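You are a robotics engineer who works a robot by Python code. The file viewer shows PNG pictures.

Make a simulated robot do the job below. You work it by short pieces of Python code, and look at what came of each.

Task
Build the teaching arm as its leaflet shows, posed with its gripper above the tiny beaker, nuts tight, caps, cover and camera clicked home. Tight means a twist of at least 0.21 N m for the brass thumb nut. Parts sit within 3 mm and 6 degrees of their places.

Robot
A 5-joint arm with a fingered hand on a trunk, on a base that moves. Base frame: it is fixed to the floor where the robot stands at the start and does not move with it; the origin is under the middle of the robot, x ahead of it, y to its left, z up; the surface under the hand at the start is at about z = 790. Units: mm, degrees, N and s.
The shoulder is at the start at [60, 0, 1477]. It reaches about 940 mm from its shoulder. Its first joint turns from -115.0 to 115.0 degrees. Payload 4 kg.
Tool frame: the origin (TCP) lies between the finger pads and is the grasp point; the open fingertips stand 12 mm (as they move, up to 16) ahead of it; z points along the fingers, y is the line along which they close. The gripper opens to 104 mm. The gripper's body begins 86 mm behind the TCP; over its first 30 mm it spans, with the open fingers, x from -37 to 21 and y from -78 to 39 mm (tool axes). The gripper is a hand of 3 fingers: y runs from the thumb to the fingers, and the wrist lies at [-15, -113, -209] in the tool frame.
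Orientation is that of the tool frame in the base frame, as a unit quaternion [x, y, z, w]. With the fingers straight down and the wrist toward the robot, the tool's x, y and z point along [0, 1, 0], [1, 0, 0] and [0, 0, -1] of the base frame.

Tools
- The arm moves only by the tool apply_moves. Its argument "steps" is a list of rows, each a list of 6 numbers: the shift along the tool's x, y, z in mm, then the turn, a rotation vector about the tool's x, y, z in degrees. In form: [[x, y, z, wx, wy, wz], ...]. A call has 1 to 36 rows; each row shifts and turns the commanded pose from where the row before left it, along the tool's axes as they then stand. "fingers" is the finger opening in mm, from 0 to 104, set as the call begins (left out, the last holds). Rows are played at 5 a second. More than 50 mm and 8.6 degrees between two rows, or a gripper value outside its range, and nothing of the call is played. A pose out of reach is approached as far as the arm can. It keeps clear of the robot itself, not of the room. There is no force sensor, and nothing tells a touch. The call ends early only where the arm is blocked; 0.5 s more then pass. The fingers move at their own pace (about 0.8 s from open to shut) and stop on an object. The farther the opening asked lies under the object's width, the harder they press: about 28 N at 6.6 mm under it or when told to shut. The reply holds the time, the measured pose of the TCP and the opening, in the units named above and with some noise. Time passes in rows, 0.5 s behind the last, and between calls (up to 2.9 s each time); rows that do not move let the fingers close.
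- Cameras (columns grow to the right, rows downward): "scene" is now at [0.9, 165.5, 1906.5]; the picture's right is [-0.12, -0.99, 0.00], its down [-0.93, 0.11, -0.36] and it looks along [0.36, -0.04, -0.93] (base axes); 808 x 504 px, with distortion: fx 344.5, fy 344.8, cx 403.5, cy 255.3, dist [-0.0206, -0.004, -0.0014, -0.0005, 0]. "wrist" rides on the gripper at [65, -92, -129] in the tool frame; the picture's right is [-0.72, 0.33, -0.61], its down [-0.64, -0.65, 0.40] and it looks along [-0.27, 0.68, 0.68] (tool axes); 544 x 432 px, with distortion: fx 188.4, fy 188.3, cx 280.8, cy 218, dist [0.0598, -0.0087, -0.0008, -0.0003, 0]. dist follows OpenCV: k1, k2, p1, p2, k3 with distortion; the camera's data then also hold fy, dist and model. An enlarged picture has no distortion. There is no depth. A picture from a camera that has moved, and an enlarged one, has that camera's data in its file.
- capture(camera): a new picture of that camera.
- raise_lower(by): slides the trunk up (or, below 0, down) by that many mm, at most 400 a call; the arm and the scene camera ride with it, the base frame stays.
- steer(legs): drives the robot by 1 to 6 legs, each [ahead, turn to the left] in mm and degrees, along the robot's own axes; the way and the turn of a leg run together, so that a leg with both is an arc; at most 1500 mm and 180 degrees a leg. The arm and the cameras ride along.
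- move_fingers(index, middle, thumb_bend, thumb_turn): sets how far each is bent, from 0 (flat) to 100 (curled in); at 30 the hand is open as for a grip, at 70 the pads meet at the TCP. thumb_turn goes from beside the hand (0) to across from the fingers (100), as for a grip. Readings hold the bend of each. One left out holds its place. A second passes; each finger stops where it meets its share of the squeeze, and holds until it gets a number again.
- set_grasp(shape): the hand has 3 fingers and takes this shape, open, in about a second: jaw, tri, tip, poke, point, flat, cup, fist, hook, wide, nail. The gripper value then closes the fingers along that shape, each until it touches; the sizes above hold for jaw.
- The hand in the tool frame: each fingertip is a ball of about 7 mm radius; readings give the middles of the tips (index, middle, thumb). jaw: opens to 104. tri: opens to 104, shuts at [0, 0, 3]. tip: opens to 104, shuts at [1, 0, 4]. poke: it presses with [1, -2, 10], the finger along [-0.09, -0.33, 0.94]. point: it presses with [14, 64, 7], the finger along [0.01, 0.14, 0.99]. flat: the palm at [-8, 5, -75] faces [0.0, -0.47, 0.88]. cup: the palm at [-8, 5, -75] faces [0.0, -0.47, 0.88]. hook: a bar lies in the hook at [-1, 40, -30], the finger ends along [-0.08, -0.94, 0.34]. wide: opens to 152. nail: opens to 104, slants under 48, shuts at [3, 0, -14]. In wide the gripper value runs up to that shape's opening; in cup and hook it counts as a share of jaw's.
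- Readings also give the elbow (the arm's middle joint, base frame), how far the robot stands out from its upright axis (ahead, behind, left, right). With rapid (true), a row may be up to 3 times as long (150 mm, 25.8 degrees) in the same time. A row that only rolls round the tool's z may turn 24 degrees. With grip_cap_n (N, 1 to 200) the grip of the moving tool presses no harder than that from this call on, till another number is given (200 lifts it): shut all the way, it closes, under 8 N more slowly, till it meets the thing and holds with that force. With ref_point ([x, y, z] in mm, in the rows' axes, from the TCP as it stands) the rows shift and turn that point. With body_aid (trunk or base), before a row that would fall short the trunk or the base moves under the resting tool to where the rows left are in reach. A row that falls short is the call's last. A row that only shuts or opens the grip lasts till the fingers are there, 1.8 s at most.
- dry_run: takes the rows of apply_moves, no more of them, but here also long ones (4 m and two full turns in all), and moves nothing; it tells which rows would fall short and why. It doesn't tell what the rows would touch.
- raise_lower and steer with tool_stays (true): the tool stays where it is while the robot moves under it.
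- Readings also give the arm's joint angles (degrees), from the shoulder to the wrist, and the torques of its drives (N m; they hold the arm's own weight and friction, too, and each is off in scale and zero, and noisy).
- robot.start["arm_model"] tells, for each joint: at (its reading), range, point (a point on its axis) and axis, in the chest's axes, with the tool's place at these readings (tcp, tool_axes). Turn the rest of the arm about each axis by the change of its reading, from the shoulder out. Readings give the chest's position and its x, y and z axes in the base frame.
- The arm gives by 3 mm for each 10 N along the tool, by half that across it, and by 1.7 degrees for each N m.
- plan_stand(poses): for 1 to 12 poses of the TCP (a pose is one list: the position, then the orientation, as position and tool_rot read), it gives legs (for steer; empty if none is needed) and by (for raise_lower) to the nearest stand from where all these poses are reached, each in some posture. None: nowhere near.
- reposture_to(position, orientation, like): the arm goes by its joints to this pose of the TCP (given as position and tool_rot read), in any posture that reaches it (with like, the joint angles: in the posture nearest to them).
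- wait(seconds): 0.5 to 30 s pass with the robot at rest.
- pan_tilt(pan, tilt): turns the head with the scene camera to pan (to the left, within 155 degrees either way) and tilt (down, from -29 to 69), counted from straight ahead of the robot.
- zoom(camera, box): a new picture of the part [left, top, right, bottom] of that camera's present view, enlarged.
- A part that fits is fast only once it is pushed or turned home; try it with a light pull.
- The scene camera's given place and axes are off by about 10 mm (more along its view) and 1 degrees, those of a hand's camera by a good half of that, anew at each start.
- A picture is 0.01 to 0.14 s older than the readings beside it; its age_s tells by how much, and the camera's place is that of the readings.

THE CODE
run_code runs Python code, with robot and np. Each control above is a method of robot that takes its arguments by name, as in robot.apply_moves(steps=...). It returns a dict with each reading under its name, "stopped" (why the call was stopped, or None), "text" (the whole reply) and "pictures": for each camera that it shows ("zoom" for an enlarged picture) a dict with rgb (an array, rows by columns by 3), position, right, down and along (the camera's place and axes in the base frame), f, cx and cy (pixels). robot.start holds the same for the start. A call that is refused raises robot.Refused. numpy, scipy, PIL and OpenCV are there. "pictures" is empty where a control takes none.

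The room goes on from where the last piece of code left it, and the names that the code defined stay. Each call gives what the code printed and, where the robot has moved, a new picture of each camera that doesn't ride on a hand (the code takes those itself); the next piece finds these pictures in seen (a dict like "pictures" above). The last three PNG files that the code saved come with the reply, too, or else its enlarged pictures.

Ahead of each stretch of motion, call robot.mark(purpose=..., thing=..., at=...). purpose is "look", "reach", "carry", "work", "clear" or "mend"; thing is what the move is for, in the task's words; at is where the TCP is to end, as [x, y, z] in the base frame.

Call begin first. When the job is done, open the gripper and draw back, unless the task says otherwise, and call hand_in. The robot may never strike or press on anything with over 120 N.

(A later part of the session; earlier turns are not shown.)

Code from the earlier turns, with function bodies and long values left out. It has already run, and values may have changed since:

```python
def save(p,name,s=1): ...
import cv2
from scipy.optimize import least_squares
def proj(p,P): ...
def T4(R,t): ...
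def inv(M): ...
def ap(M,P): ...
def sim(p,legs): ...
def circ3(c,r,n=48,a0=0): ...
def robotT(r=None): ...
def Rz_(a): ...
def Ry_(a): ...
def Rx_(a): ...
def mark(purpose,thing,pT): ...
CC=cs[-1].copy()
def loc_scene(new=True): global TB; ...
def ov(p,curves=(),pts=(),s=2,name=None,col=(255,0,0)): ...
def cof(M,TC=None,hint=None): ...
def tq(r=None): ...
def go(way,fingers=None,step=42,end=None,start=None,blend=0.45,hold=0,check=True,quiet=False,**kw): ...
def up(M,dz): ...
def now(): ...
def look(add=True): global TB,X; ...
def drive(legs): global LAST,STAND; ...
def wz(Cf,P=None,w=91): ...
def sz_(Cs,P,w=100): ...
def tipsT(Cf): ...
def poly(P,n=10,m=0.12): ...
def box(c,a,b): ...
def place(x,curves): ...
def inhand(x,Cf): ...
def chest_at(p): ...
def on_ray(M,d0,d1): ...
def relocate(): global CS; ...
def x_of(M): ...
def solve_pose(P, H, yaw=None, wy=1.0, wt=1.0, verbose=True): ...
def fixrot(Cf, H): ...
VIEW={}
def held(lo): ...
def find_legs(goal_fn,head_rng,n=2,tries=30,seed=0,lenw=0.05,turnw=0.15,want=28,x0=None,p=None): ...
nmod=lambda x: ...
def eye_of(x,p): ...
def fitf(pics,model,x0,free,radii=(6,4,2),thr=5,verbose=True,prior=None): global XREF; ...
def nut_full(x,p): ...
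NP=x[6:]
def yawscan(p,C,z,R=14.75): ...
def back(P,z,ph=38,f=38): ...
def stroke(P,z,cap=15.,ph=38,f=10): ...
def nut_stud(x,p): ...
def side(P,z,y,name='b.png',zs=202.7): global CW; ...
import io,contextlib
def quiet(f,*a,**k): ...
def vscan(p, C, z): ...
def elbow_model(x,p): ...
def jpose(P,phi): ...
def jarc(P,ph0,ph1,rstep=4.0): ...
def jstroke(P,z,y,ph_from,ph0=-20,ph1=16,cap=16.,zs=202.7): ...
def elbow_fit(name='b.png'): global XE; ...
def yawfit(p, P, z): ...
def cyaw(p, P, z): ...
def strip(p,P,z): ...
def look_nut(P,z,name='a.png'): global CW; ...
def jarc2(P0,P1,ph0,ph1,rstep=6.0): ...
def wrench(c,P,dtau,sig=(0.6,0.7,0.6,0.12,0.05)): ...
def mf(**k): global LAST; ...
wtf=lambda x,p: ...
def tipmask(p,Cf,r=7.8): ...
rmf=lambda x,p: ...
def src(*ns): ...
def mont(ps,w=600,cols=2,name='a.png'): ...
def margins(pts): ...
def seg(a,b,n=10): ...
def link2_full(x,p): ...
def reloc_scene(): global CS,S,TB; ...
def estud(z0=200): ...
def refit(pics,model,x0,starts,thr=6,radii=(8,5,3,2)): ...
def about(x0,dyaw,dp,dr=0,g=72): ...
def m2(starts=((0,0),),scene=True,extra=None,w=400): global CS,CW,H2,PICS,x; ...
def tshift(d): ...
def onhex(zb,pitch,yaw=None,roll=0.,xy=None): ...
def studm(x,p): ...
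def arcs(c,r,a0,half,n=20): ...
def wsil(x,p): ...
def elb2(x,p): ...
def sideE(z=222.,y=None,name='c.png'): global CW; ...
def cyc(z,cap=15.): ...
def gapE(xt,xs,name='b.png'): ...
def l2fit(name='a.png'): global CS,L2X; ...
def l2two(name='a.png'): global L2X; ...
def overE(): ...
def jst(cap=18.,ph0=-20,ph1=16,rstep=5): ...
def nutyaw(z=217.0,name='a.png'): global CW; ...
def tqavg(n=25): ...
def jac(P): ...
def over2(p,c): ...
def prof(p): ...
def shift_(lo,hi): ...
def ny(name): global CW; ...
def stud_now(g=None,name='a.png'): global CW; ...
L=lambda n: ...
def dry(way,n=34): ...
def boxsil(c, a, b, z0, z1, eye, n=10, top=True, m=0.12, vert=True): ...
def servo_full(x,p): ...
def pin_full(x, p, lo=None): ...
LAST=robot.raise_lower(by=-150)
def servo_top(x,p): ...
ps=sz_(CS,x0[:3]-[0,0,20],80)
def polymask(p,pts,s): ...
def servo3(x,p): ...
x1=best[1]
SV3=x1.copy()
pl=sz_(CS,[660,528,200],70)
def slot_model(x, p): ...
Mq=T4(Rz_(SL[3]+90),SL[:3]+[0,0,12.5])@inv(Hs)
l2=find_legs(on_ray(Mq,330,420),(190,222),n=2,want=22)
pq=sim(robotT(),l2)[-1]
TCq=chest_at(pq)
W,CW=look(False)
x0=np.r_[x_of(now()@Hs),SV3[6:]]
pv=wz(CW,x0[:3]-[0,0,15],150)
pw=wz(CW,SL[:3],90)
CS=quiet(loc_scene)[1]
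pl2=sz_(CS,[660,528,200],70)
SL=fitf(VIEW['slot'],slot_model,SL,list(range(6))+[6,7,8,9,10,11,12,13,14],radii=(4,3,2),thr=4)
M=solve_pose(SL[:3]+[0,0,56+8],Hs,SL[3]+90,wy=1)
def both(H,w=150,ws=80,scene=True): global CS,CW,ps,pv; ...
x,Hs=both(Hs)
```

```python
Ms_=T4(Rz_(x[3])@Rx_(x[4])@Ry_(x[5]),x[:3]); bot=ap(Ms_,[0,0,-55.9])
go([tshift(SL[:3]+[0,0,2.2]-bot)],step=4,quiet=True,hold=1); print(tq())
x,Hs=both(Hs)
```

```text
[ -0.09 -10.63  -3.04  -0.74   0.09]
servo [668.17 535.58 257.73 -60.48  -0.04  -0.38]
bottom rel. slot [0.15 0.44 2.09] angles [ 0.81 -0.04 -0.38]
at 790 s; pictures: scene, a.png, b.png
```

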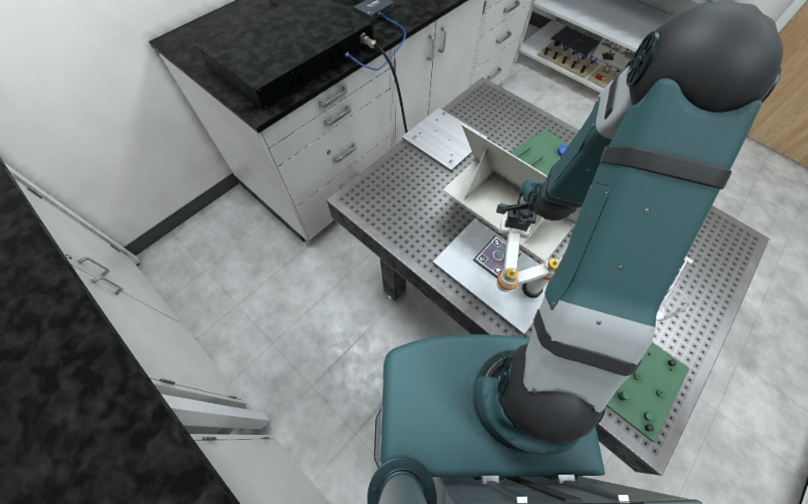

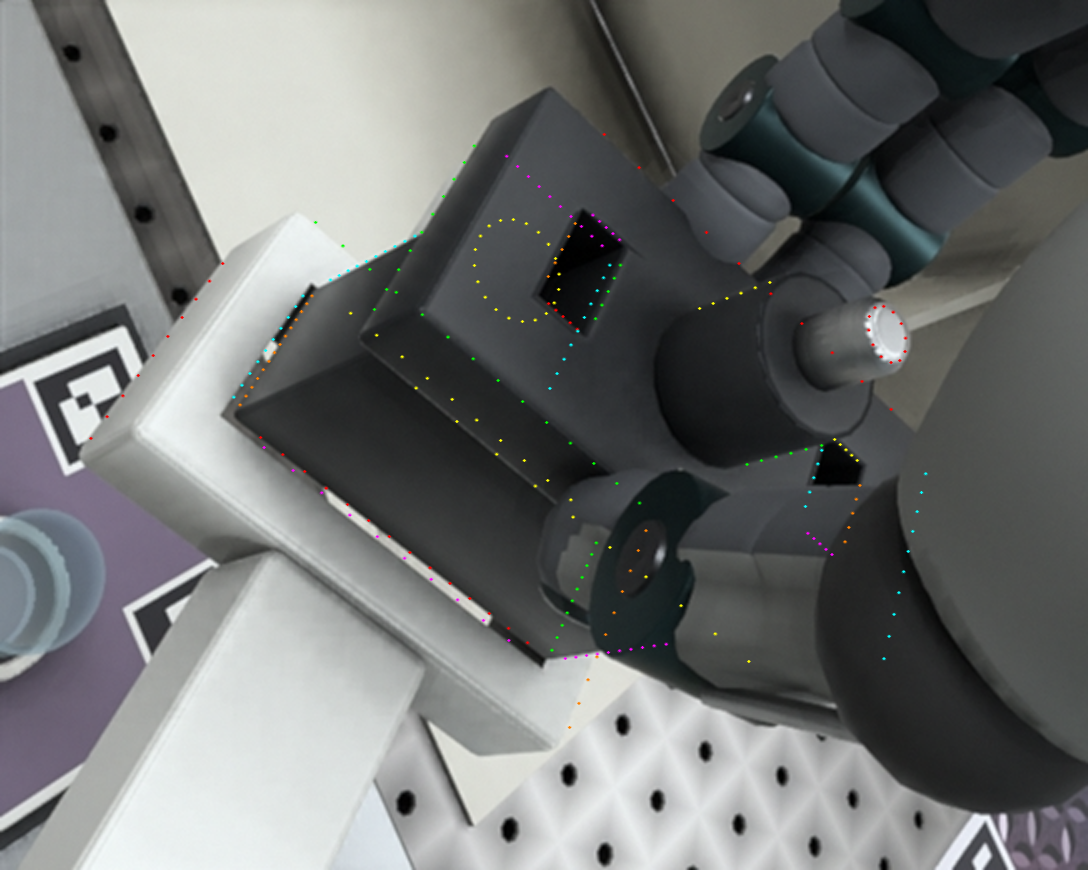

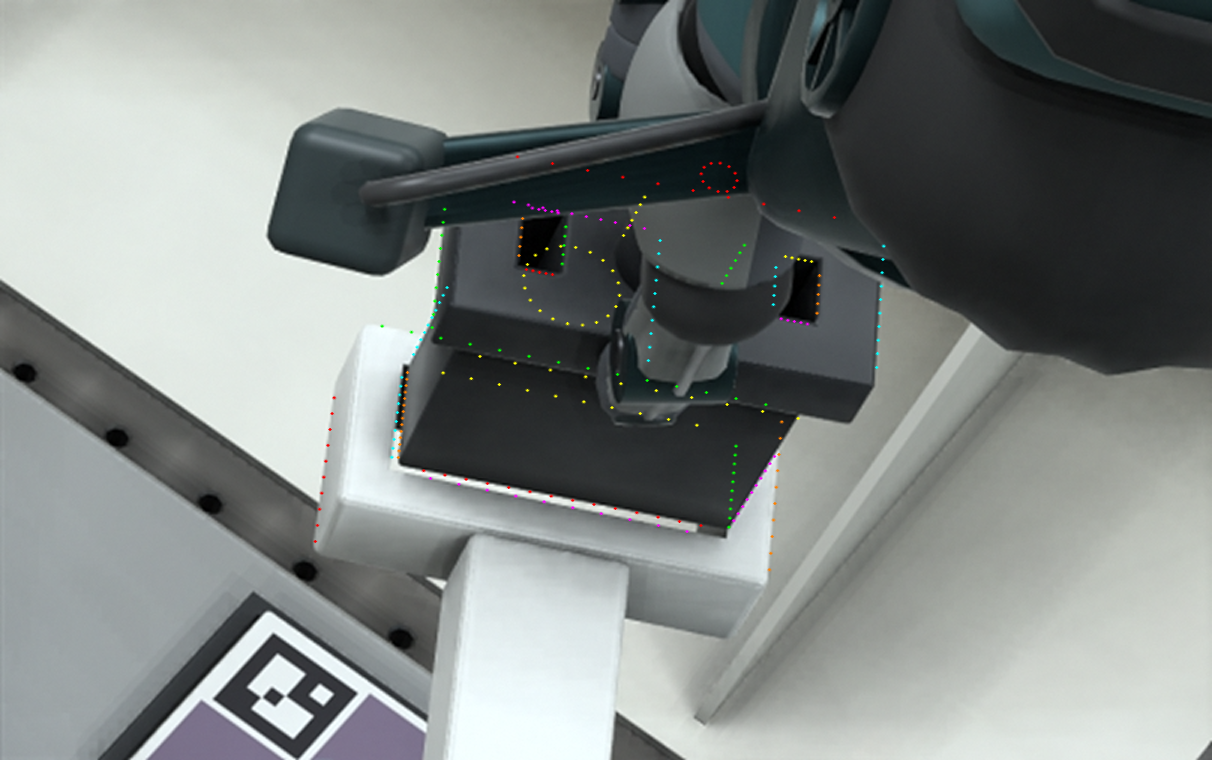

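```python
print(LAST['fingertips'],LAST['finger_gap'])
Hb=Hs@T4(np.eye(3),[0,0,-55.9])
M=solve_pose(SL[:3]+[0,0,1.5],Hb,SL[3]+90+0.2,wy=1.0)
go([M,up(M,-6)],step=2.5,quiet=True,hold=0,blend=0.2); print(tq(),LAST['fingertips'],LAST['finger_gap'])
x,Hs=both(Hs)
```

```text
[[6.5, 18.8, 4.5], [-11.0, 18.8, 3.6], [-0.1, -20.5, 2.1]] 24.9
part [667.87 535.17 201.24 -60.73  -0.04  -0.53] hand tilt [-2.78 -1.41]
[ -0.11 -10.29  -2.94  -0.88   0.11] [[5.9, 16.8, 3.4], [-10.4, 17.6, 3.7], [0.2, -19.0, 2.1]] 23.2
servo [667.55 534.54 251.39 -61.29  -0.69   0.62]
bottom rel. slot [-0.21 -1.25 -4.24] angles [-0.   -0.69  0.62]
at 791 s; pictures: scene, a.png, b.png
```

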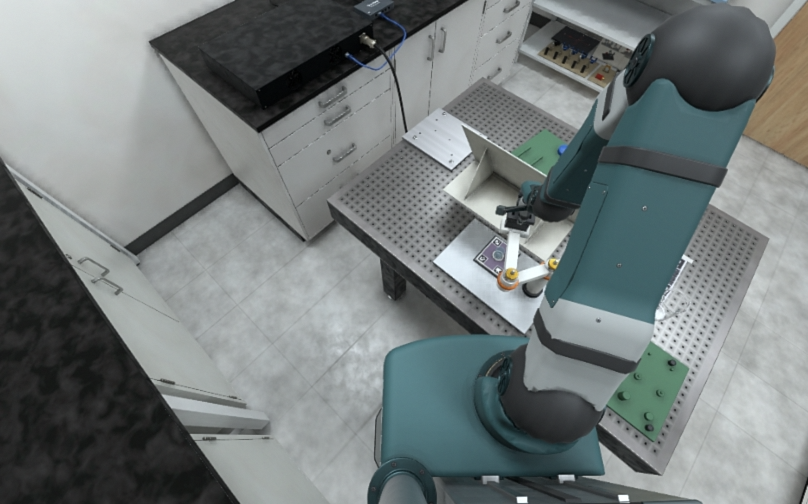

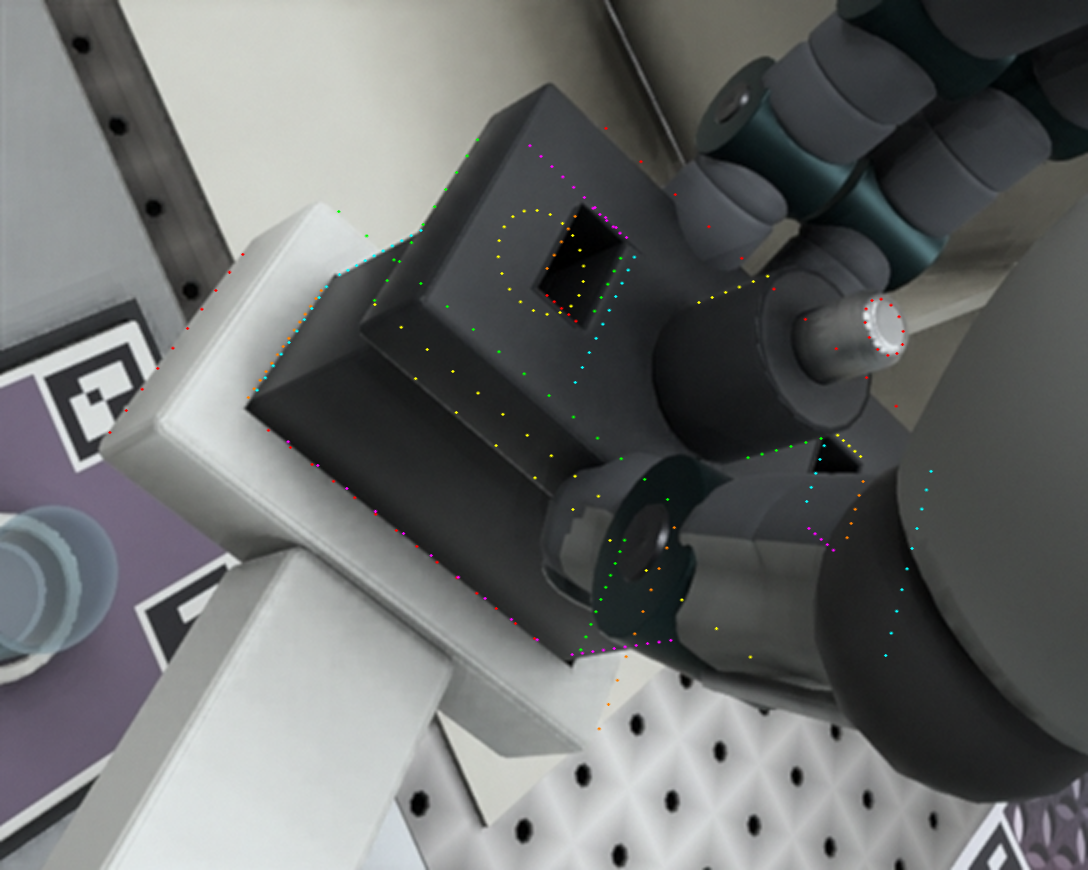

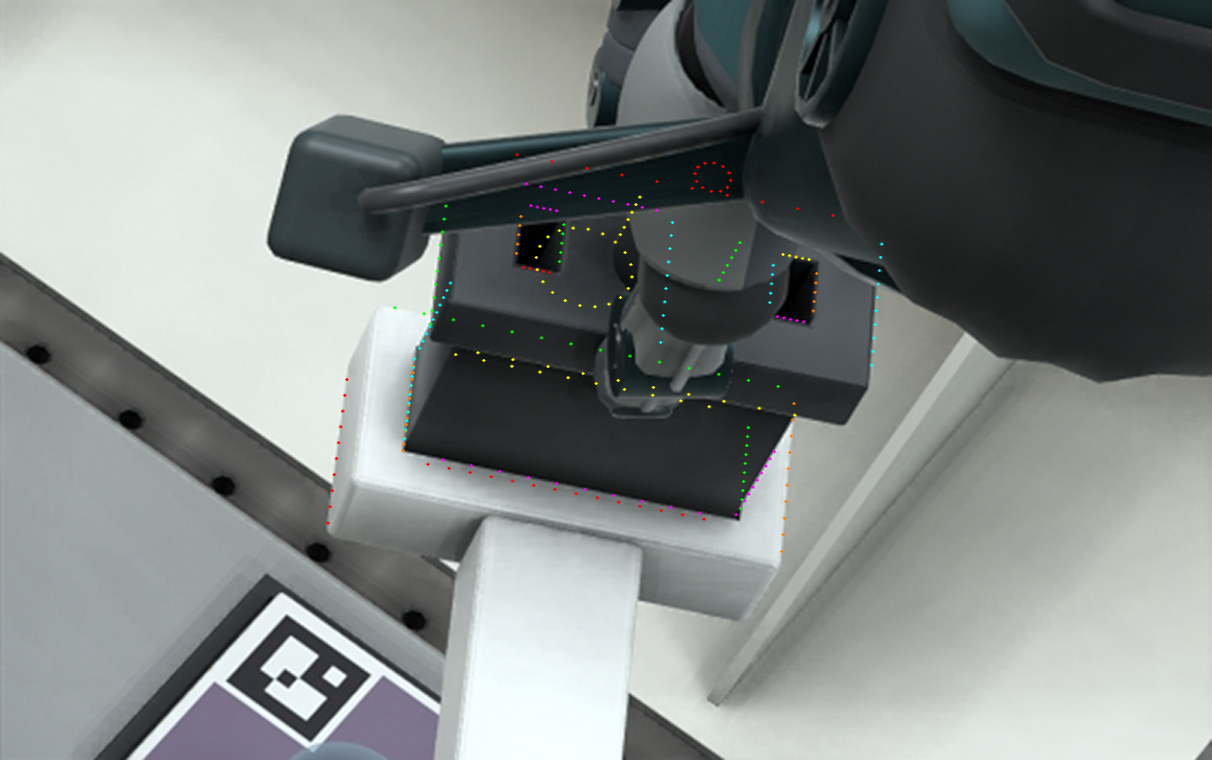

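```python
mark('carry','servo',now()[:3,3]-[0,0,36])
go([tshift([0.2,0.4,-36])],step=7,start=4,end=4,quiet=True); print(tq(),LAST['fingertips'],LAST['finger_gap'])
W,CW=quiet(look,False); x0=np.r_[x_of(now()@Hs),SV3[6:]]
pv=wz(CW,x0[:3]-[0,0,10],150); pv['mask']=tipmask(pv,CW); CS=quiet(loc_scene)[1]; ps=sz_(CS,x0[:3]-[0,0,10],80); ps['mask']=tipmask(ps,CW,9)
x=fitf([pv],servo_top,x0,range(6),radii=(10,8,5,3,2),thr=4); print(tipsT(CW))
ov(pv,servo_top(x,pv),name='a.png'); ov(ps,servo_top(x,ps),s=1.5,name='b.png')
```

```text
[ -0.03 -11.59  -3.03  -1.06   0.1 ] [[5.9, 16.8, 3.4], [-10.4, 17.6, 3.7], [0.2, -19.0, 2.1]] 23.0
fit [666.81 535.51 214.5  -61.51   1.6   -0.26  69.57  32.65  12.51  21.01   7.18  12.78  25.09   2.88  57.52  21.73  55.89   8.82  15.  ] inl 58 / 104 sd [0.14 0.04 0.16 0.18 0.17 0.2 ]
[[654.85 520.09 209.58]
 [646.29 533.97 210.14]
 [683.5  542.31 210.64]]
at 793 s; pictures: scene, a.png, b.png
```

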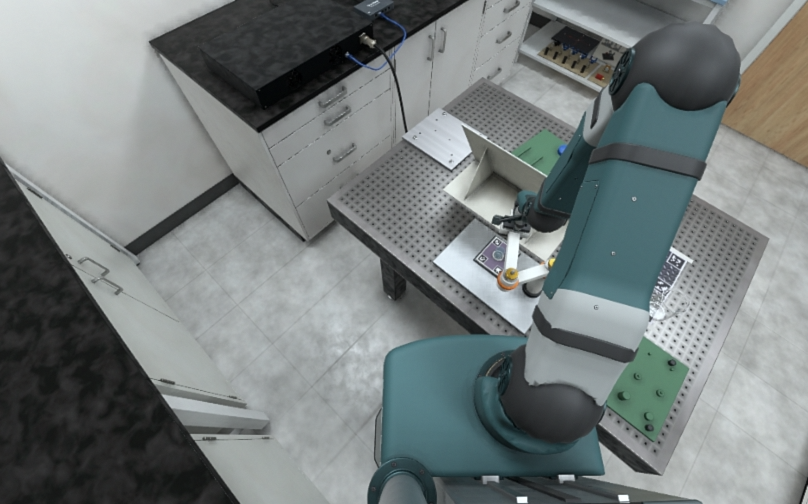

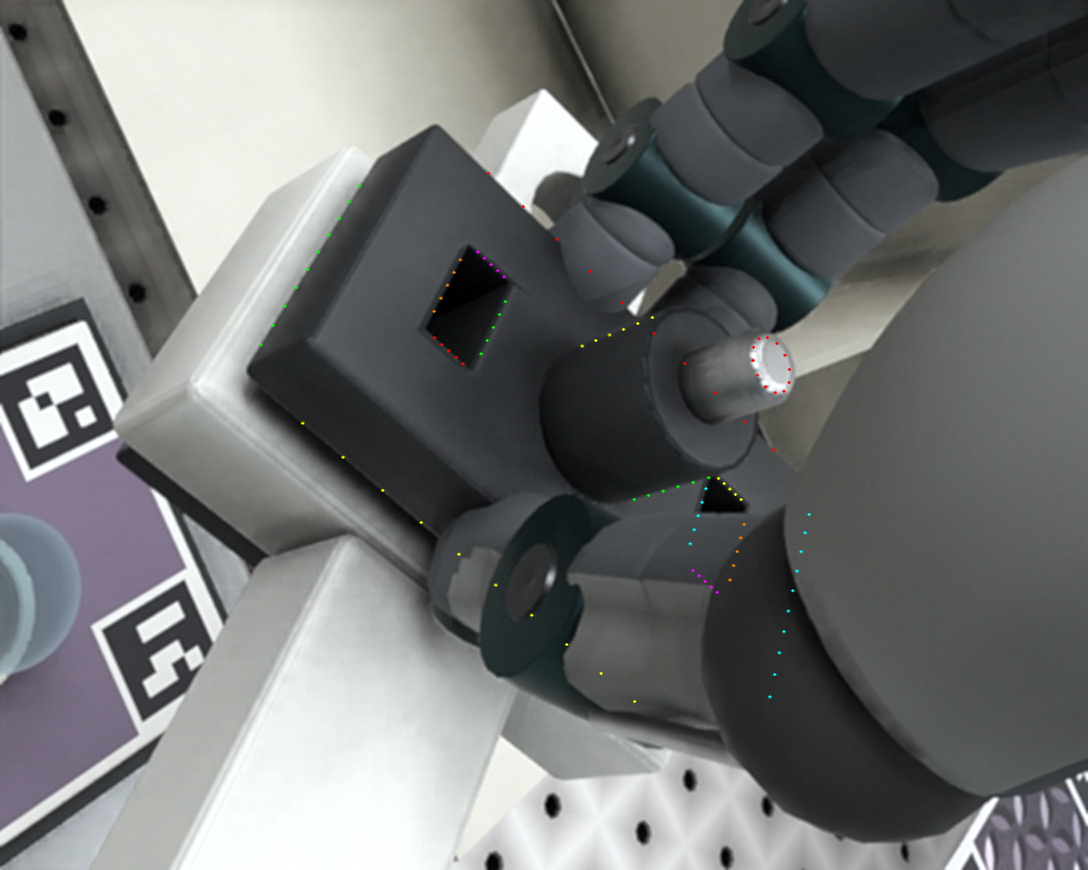

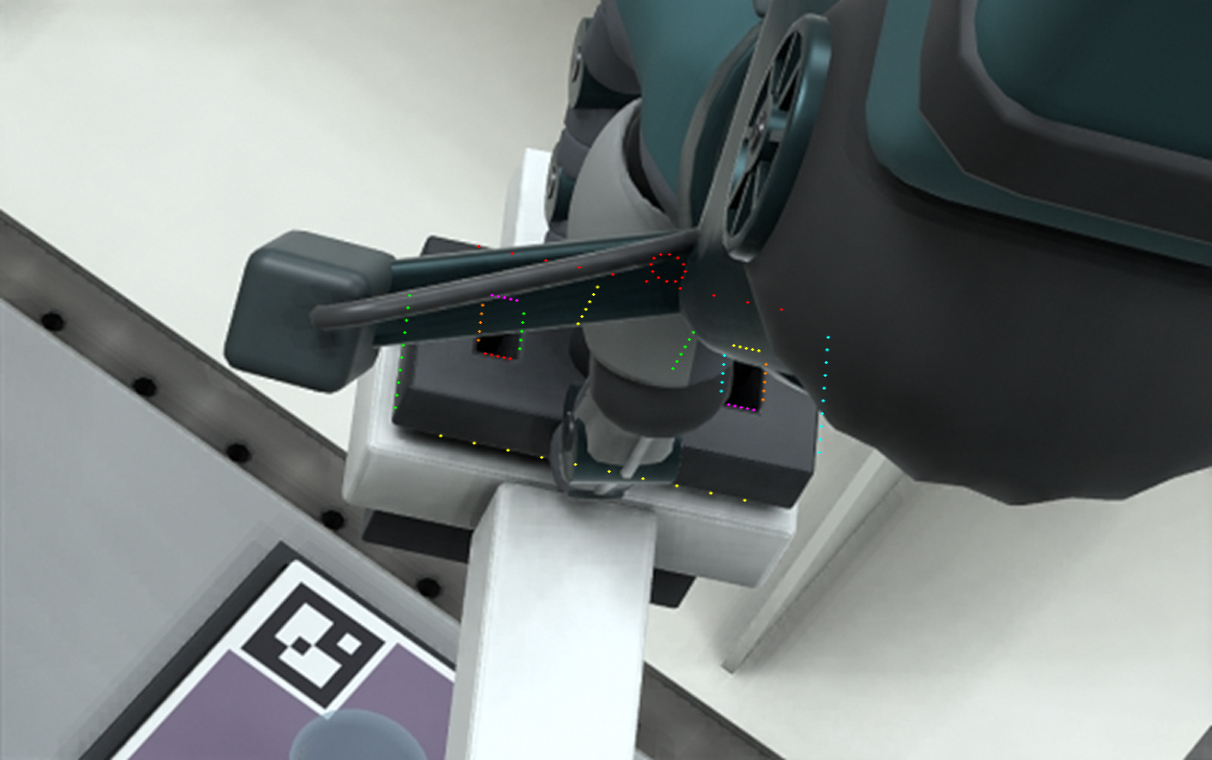

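```python
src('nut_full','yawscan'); print(NP)
def bar_model(x,p):
    # x: elbow xy, z of link top, direction
    eye=eye_of(x,p); s=np.sign(eye[1])
    return place(x[:6],[seg([32,-s*12.83,-0.9],[122,-s*12.83,-0.9],30),seg([32,s*12.83,-21.2],[118,s*12.83,-21.2],30)])
def l2now(show=None):
    global CS
    CS=quiet(loc_scene)[1]; p=sz_(CS,[745,577,200],125); x0=np.r_[799.9,607.2,201.3,-151.0,0,0]
    x=fitf([p],bar_model,x0,[1,3],radii=(10,6,3,2),thr=4,verbose=False)
    if show: ov(p,bar_model(x,p),s=1.5,name=show)
    c=place(x,[[[149.5,0,0]]])[0][0]; print('link2 dir %.2f'%x[3],'line at slot',c[:2]); return x
xb=l2now('b.png'); NUT0=sz_(CS,[799.9,607.2,215],26); save(NUT0,'c.png')
```

```text
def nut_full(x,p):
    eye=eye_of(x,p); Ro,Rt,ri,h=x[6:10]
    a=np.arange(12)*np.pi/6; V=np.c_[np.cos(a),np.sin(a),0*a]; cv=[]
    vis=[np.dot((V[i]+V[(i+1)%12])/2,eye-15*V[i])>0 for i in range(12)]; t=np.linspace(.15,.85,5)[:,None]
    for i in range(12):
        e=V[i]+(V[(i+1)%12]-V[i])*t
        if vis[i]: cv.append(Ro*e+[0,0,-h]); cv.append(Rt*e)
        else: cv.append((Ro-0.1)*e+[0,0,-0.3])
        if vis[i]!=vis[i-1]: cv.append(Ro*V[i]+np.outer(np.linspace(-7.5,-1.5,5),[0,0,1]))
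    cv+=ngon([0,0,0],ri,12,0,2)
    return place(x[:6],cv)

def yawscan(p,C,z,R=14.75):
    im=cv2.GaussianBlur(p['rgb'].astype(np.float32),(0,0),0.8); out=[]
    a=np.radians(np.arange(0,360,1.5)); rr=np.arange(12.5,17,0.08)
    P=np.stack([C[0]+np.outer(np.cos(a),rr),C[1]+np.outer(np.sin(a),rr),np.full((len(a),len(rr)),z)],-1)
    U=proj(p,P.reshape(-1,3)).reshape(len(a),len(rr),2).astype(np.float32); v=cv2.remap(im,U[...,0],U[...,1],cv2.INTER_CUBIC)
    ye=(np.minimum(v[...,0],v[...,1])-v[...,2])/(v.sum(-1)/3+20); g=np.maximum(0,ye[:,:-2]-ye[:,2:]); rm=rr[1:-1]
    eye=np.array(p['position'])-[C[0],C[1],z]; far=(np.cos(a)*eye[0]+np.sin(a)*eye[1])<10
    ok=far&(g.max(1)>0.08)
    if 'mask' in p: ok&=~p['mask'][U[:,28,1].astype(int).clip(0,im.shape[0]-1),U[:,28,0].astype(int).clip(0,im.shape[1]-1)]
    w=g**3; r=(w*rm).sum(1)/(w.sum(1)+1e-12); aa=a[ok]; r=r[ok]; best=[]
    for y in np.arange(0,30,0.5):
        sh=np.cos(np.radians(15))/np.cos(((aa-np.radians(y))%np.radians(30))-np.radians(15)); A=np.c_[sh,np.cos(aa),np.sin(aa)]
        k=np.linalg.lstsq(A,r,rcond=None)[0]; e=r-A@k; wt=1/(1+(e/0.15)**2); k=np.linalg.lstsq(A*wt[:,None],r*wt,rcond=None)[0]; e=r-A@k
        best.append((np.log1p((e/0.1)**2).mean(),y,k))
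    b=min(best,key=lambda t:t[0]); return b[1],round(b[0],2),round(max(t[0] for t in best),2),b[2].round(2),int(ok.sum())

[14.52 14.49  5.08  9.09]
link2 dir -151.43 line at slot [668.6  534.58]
at 793 s; pictures: b.png, c.png
```

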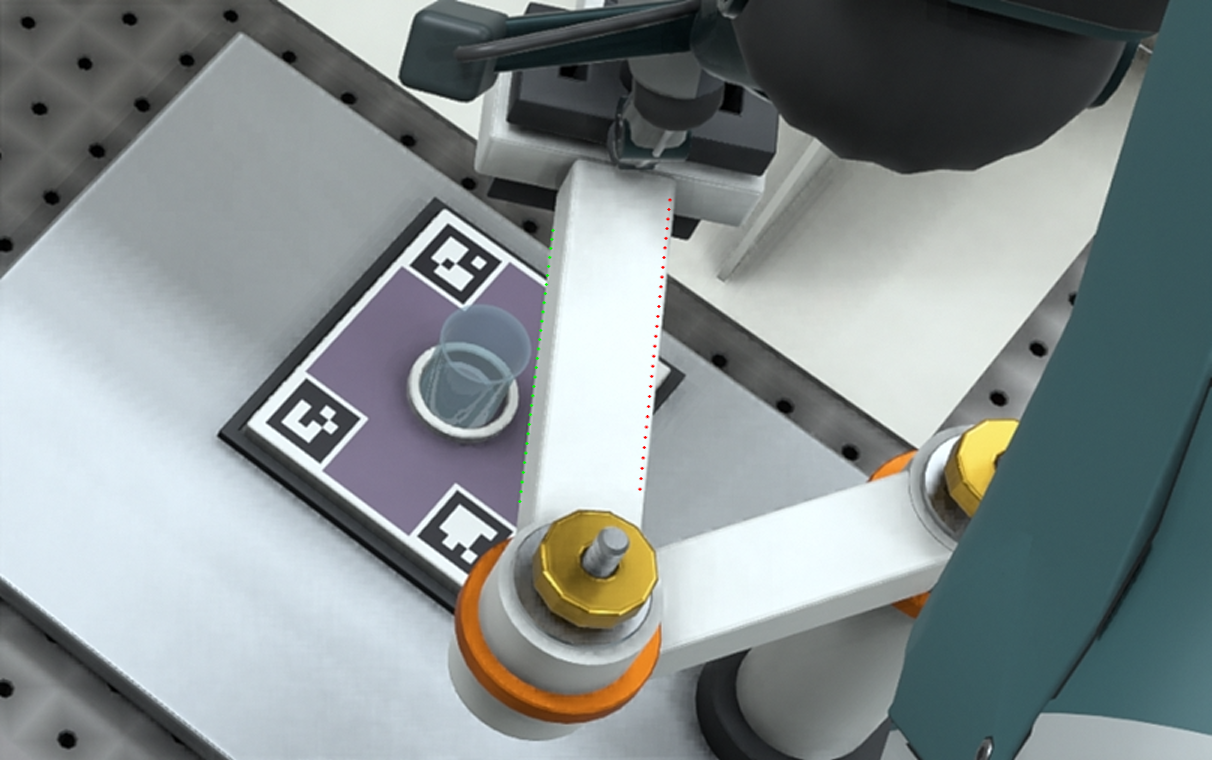

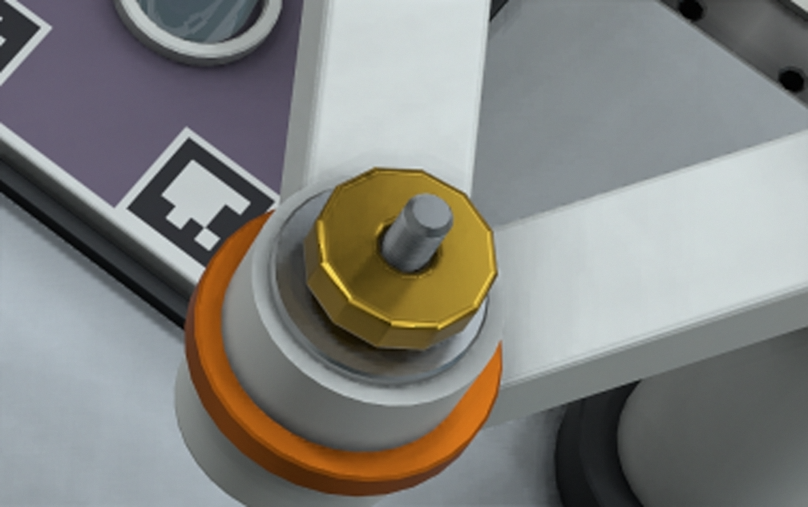

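```python
def nutfit(p,C,y0=None):
    best=None
    for y in (np.arange(0,30,5) if y0 is None else [y0]):
        b=io.StringIO()
        with contextlib.redirect_stdout(b): x=fitf([p],nut_full,np.r_[C,y,0,0,NP],[0,1,3],radii=(12,8,5,3,2),thr=4)
        n=int(b.getvalue().split('inl')[1].split('/')[0])
        if best is None or n>best[0]: best=(n,x)
    print('nut',best[0],best[1][:3],'yaw %.2f'%(best[1][3]%30)); return best[1]
n0=nutfit(NUT0,[799.9,607.2,217]); nutfit(VIEW['pre10'][0],[799.9,607.2,217]); m0=nutfit(VIEW['pre10'][1],[686.25,670.4,189.7])
t0=tq().copy(); P0=now()[:3,3].copy()
mark('work','link 2 (pose the gripper above the beaker)',P0+[1.5,-6,0])
go([tshift([1.8,-6.0,0.3])],step=2,quiet=True,hold=1,check=False)
J=jac(now()[:3,3]); print('force',np.linalg.lstsq(J[:3,:3],(tq()-t0)[:3],rcond=None)[0],LAST['fingertips'],LAST['finger_gap'])
xb=l2now('b.png'); p=sz_(CS,[799.9,607.2,215],26); n1=nutfit(p,[799.9,607.2,217])
W,CW=quiet(look,False); pv=wz(CW,x[:3]-[0,0,10],150); pv['mask']=tipmask(pv,CW); x0=x.copy(); x0[:2]+=[0.7,-2.5]
x=fitf([pv],servo_top,x0,range(6),radii=(16,10,8,5,3,2),thr=4); ov(pv,servo_top(x,pv),name='a.png')
```

```text
nut 93 [799.88 606.95 217.  ] yaw 26.45
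nut 105 [799.81 607.04 217.  ] yaw 25.23
nut 99 [686.57 670.51 189.7 ] yaw 29.93
force [ 6.02 -8.2  -0.47] [[5.5, 17.1, 4.0], [-9.7, 17.8, 4.1], [-0.6, -19.6, 2.7]] 22.1
link2 dir -150.45 line at slot [669.85 532.68]
nut 95 [800.48 607.53 217.  ] yaw 26.68
fit [669.05 532.77 214.49 -60.07   1.79   1.24  69.57  32.65  12.51  21.01   7.18  12.78  25.09   2.88  57.52  21.73  55.89   8.82  15.  ] inl 60 / 104 sd [0.12 0.03 0.12 0.15 0.16 0.15]
at 794 s; pictures: scene, b.png, a.png
```

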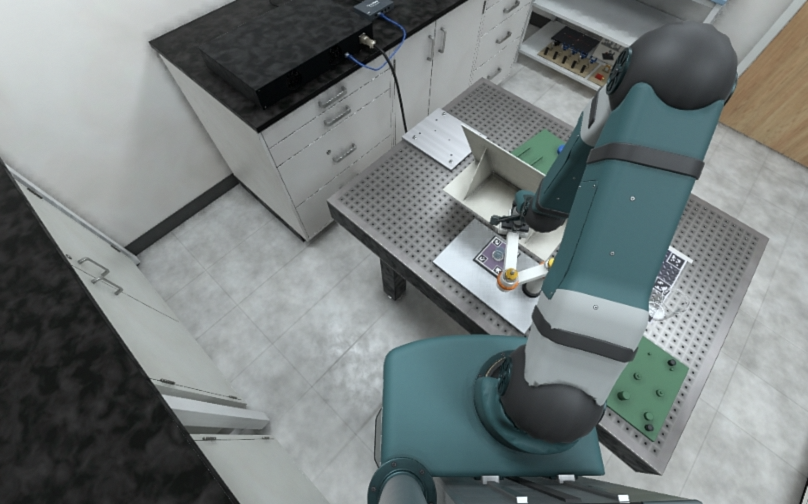

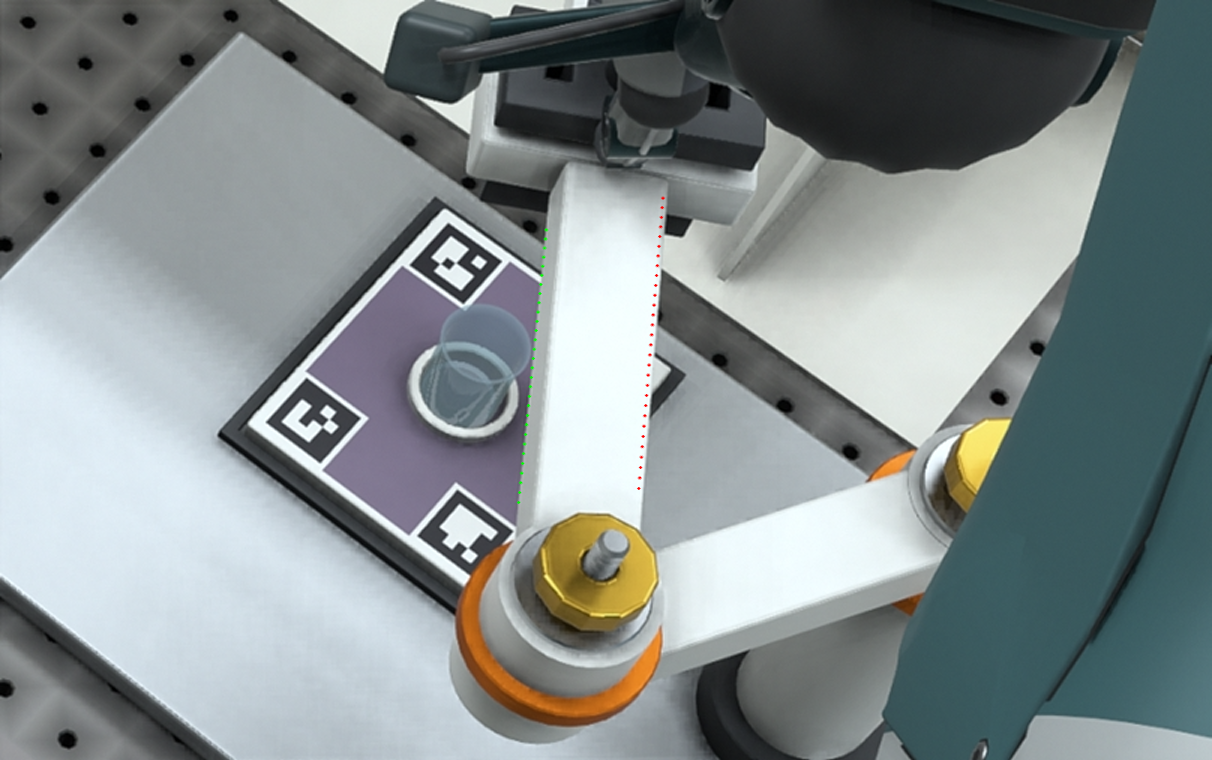

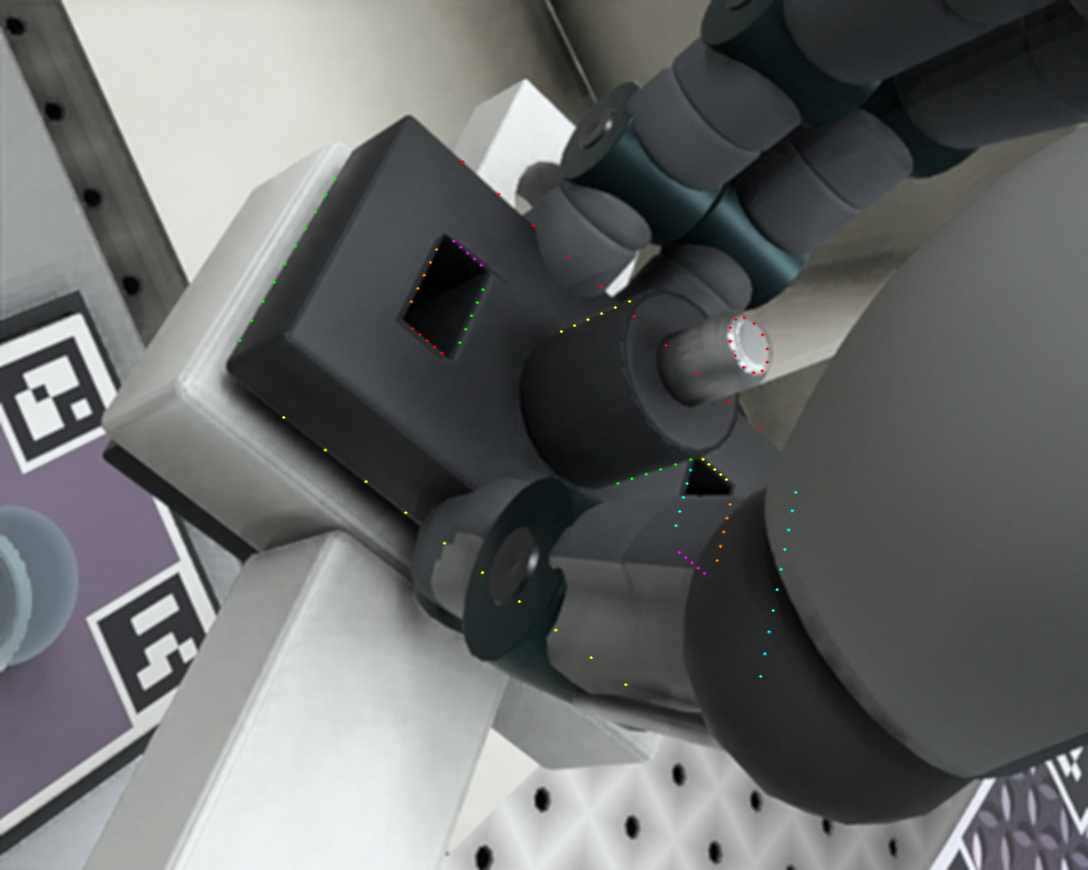

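```python
def nudge_report():
    global xb,n1,x,CW,pv
    J=jac(now()[:3,3]); print('force',np.linalg.lstsq(J[:3,:3],(tq()-t0)[:3],rcond=None)[0],LAST['fingertips'],LAST['finger_gap'])
    xb=l2now('b.png'); p=sz_(CS,[799.9,607.2,215],26); n1=nutfit(p,[799.9,607.2,217])
    print('link1 dir %.2f'%np.degrees(np.arctan2(n1[1]-670.4,n1[0]-686.25)),'slot',n1[:2]+150.1*np.array([np.cos(np.radians(xb[3])),np.sin(np.radians(xb[3]))]))
    W,CW=quiet(look,False); pv=wz(CW,x[:3]-[0,0,10],150); pv['mask']=tipmask(pv,CW)
    x=fitf([pv],servo_top,x,range(6),radii=(20,14,10,8,5,3,2),thr=4,verbose=False); print('servo',x[:6]); ov(pv,servo_top(x,pv),name='a.png')
go([tshift([-2.8,-4.6,0])],step=1.8,quiet=True,hold=1,check=False)
x[:2]+=[-0.7,-2]; nudge_report()
```

```text
force [ -0.38 -14.05  -3.69] [[4.9, 14.7, 3.3], [-9.8, 14.9, 2.8], [-1.2, -22.7, 2.7]] 20.8
link2 dir -150.15 line at slot [670.23 532.01]
nut 97 [800.55 607.56 217.  ] yaw 27.81
link1 dir -28.80 slot [670.36 532.86]
servo [669.59 532.01 214.68 -59.77   1.26   2.17]
at 795 s; pictures: scene, b.png, a.png
```

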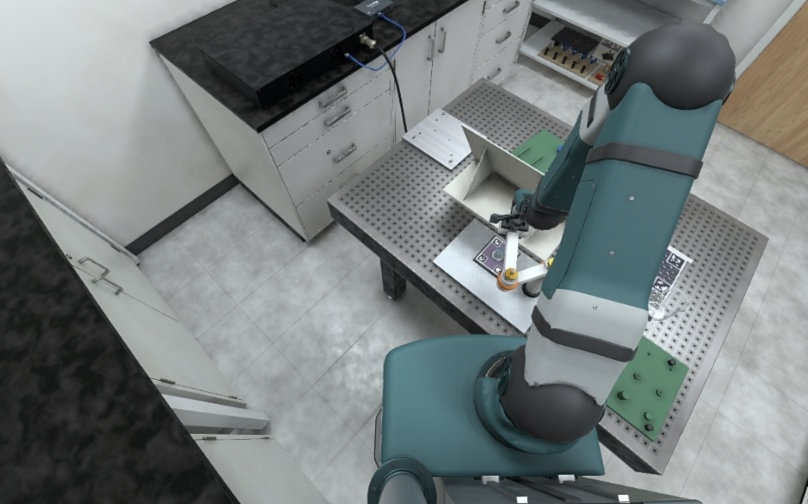

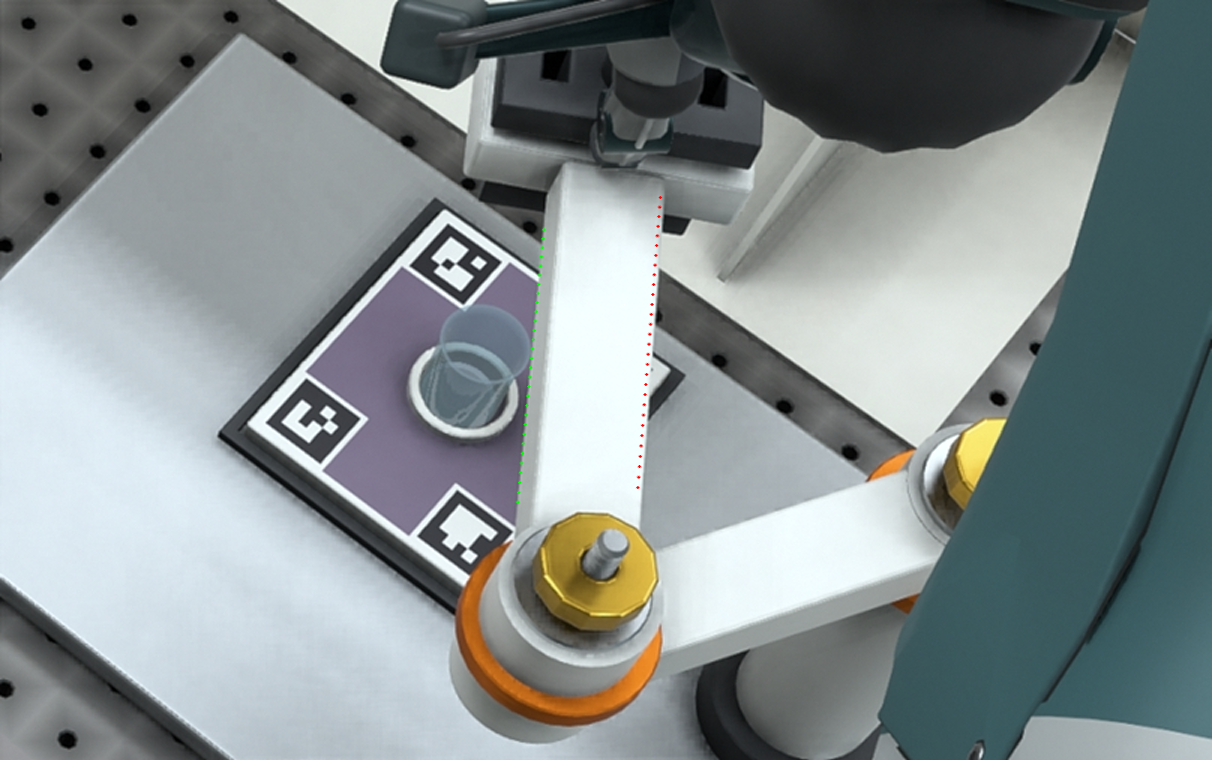

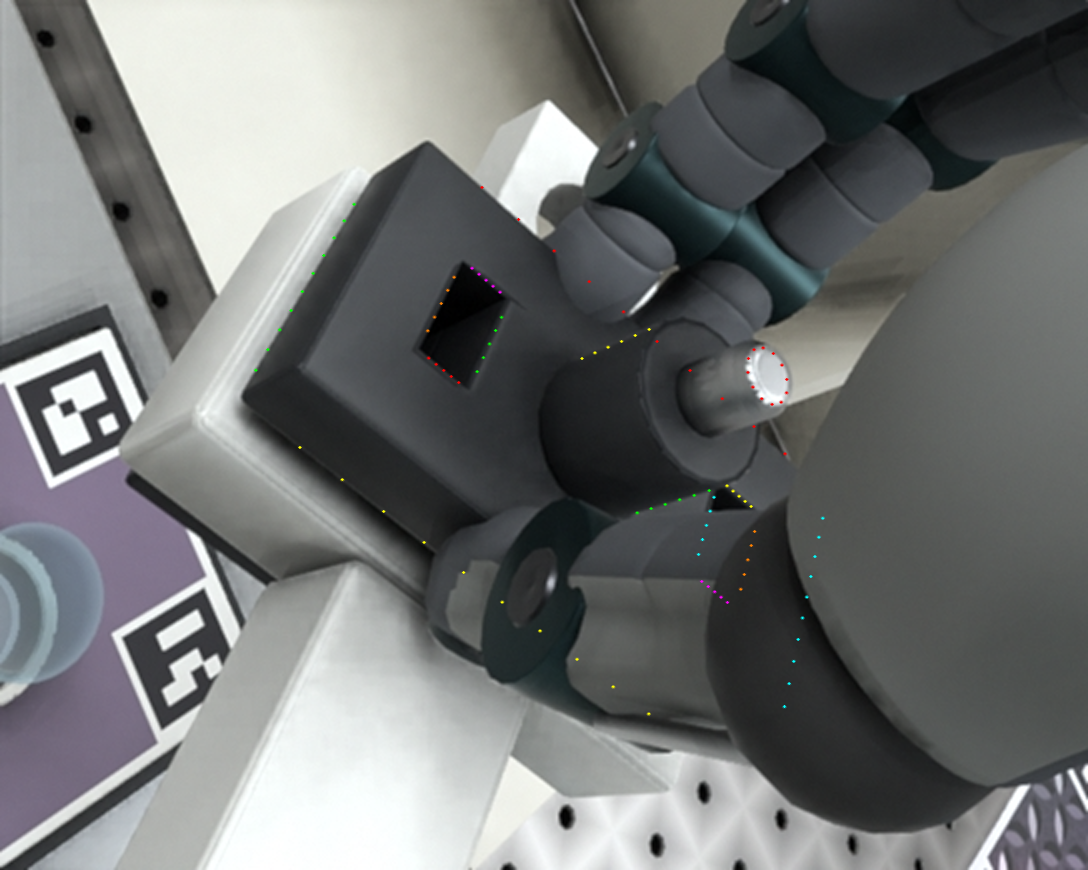

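```python
print(LAST['clock'],CC,now()[:3,3],LAST['finger_gap'])
CS=quiet(loc_scene)[1]; NUT1=sz_(CS,[799.9,607.2,215],26)
def polar(p,C,z,r0=11.5,r1=16.5):
    im=cv2.GaussianBlur(p['rgb'].astype(np.float32),(0,0),0.8)
    a=np.radians(np.arange(0,360,0.25)); rr=np.arange(r0,r1,0.1)
    P=np.stack([C[0]+np.outer(np.cos(a),rr),C[1]+np.outer(np.sin(a),rr),np.full((len(a),len(rr)),z)],-1)
    U=proj(p,P.reshape(-1,3)).reshape(len(a),len(rr),2).astype(np.float32); return cv2.remap(im,U[...,0],U[...,1],cv2.INTER_CUBIC)
def rot_between(pa,pb,C,z,rad=14.8):
    # rigid in-plane motion of the nut's top between two pictures from the same stand
    g=np.array([(x,y) for x in np.arange(-16,16,0.25) for y in np.arange(-16,16,0.25) if 11<np.hypot(x,y)<rad])
    def sm(p,Q,im):
        U=proj(p,np.c_[Q,np.full(len(Q),z)]); return np.stack([map_coordinates(im[...,k],[U[:,1],U[:,0]],order=1) for k in range(3)],1)
    v=np.zeros(3)
    for sg in (4,2,1.2):
        A=cv2.GaussianBlur(pa['rgb'].astype(np.float32),(0,0),sg); B=cv2.GaussianBlur(pb['rgb'].astype(np.float32),(0,0),sg); a=sm(pa,g+C[:2],A)
        def f(v):
            b=sm(pb,g@Rz_(v[2])[:2,:2].T+C[:2]+v[:2],B); return (b*(a.mean(0)/b.mean(0))-a).ravel()
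        v=least_squares(f,v,loss='soft_l1',f_scale=6,x_scale=[.1,.1,.4],diff_step=None).x
    return v
from scipy.ndimage import map_coordinates
print('nut moved (dx,dy,turn)',rot_between(NUT0,NUT1,n0[:3],217))
for k in range(3): nutfit(sz_(CS,[799.9,607.2,215],26),[800.3,607.4,217])
mont([NUT0,NUT1],w=760,name='a.png')
```

```text
795.1 [ -16.34  356.61 -126.9   141.5    -4.48] [668.2  527.25 213.22] 20.8
nut moved (dx,dy,turn) [0.64 0.6  1.24]
nut 97 [800.55 607.56 217.  ] yaw 27.67
nut 95 [800.56 607.56 217.  ] yaw 27.85
nut 96 [800.55 607.55 217.  ] yaw 27.63
at 795 s; pictures: a.png
```

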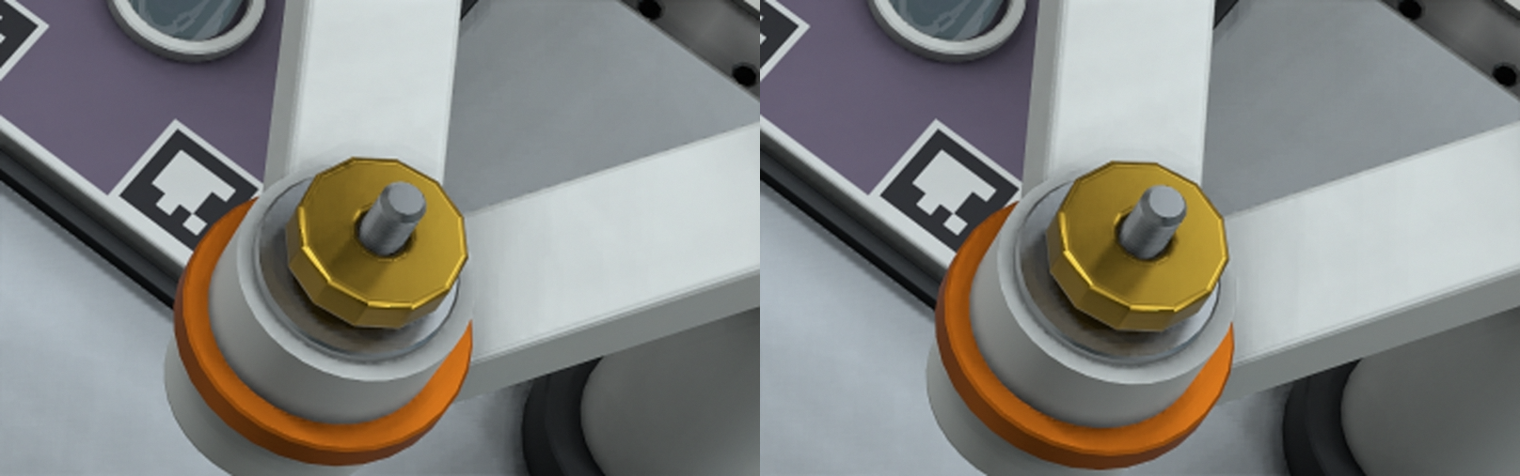

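```python
mark('work','links (pose the gripper above the beaker)',now()[:3,3]+[-4.4,-2.2,0])
go([tshift([-4.6,-2.0,0.3])],step=1.7,quiet=True,hold=1,check=False)
x[:2]+=[-1,0]; nudge_report()
print('nut moved (dx,dy,turn)',rot_between(NUT0,sz_(CS,[799.9,607.2,215],26),n0[:3],217))
```

```text
force [ -3.38 -18.41  -5.27] [[5.2, 14.2, 2.6], [-10.4, 15.2, 2.8], [-1.0, -23.0, 3.5]] 20.1
link2 dir -150.68 line at slot [669.56 532.19]
nut 91 [799.6  606.03 217.  ] yaw 26.39
link1 dir -29.59 slot [668.73 532.52]
servo [667.83 531.54 214.68 -60.12   1.69   2.34]
nut moved (dx,dy,turn) [-0.29 -0.9   0.67]
at 796 s; pictures: scene, b.png, a.png
```

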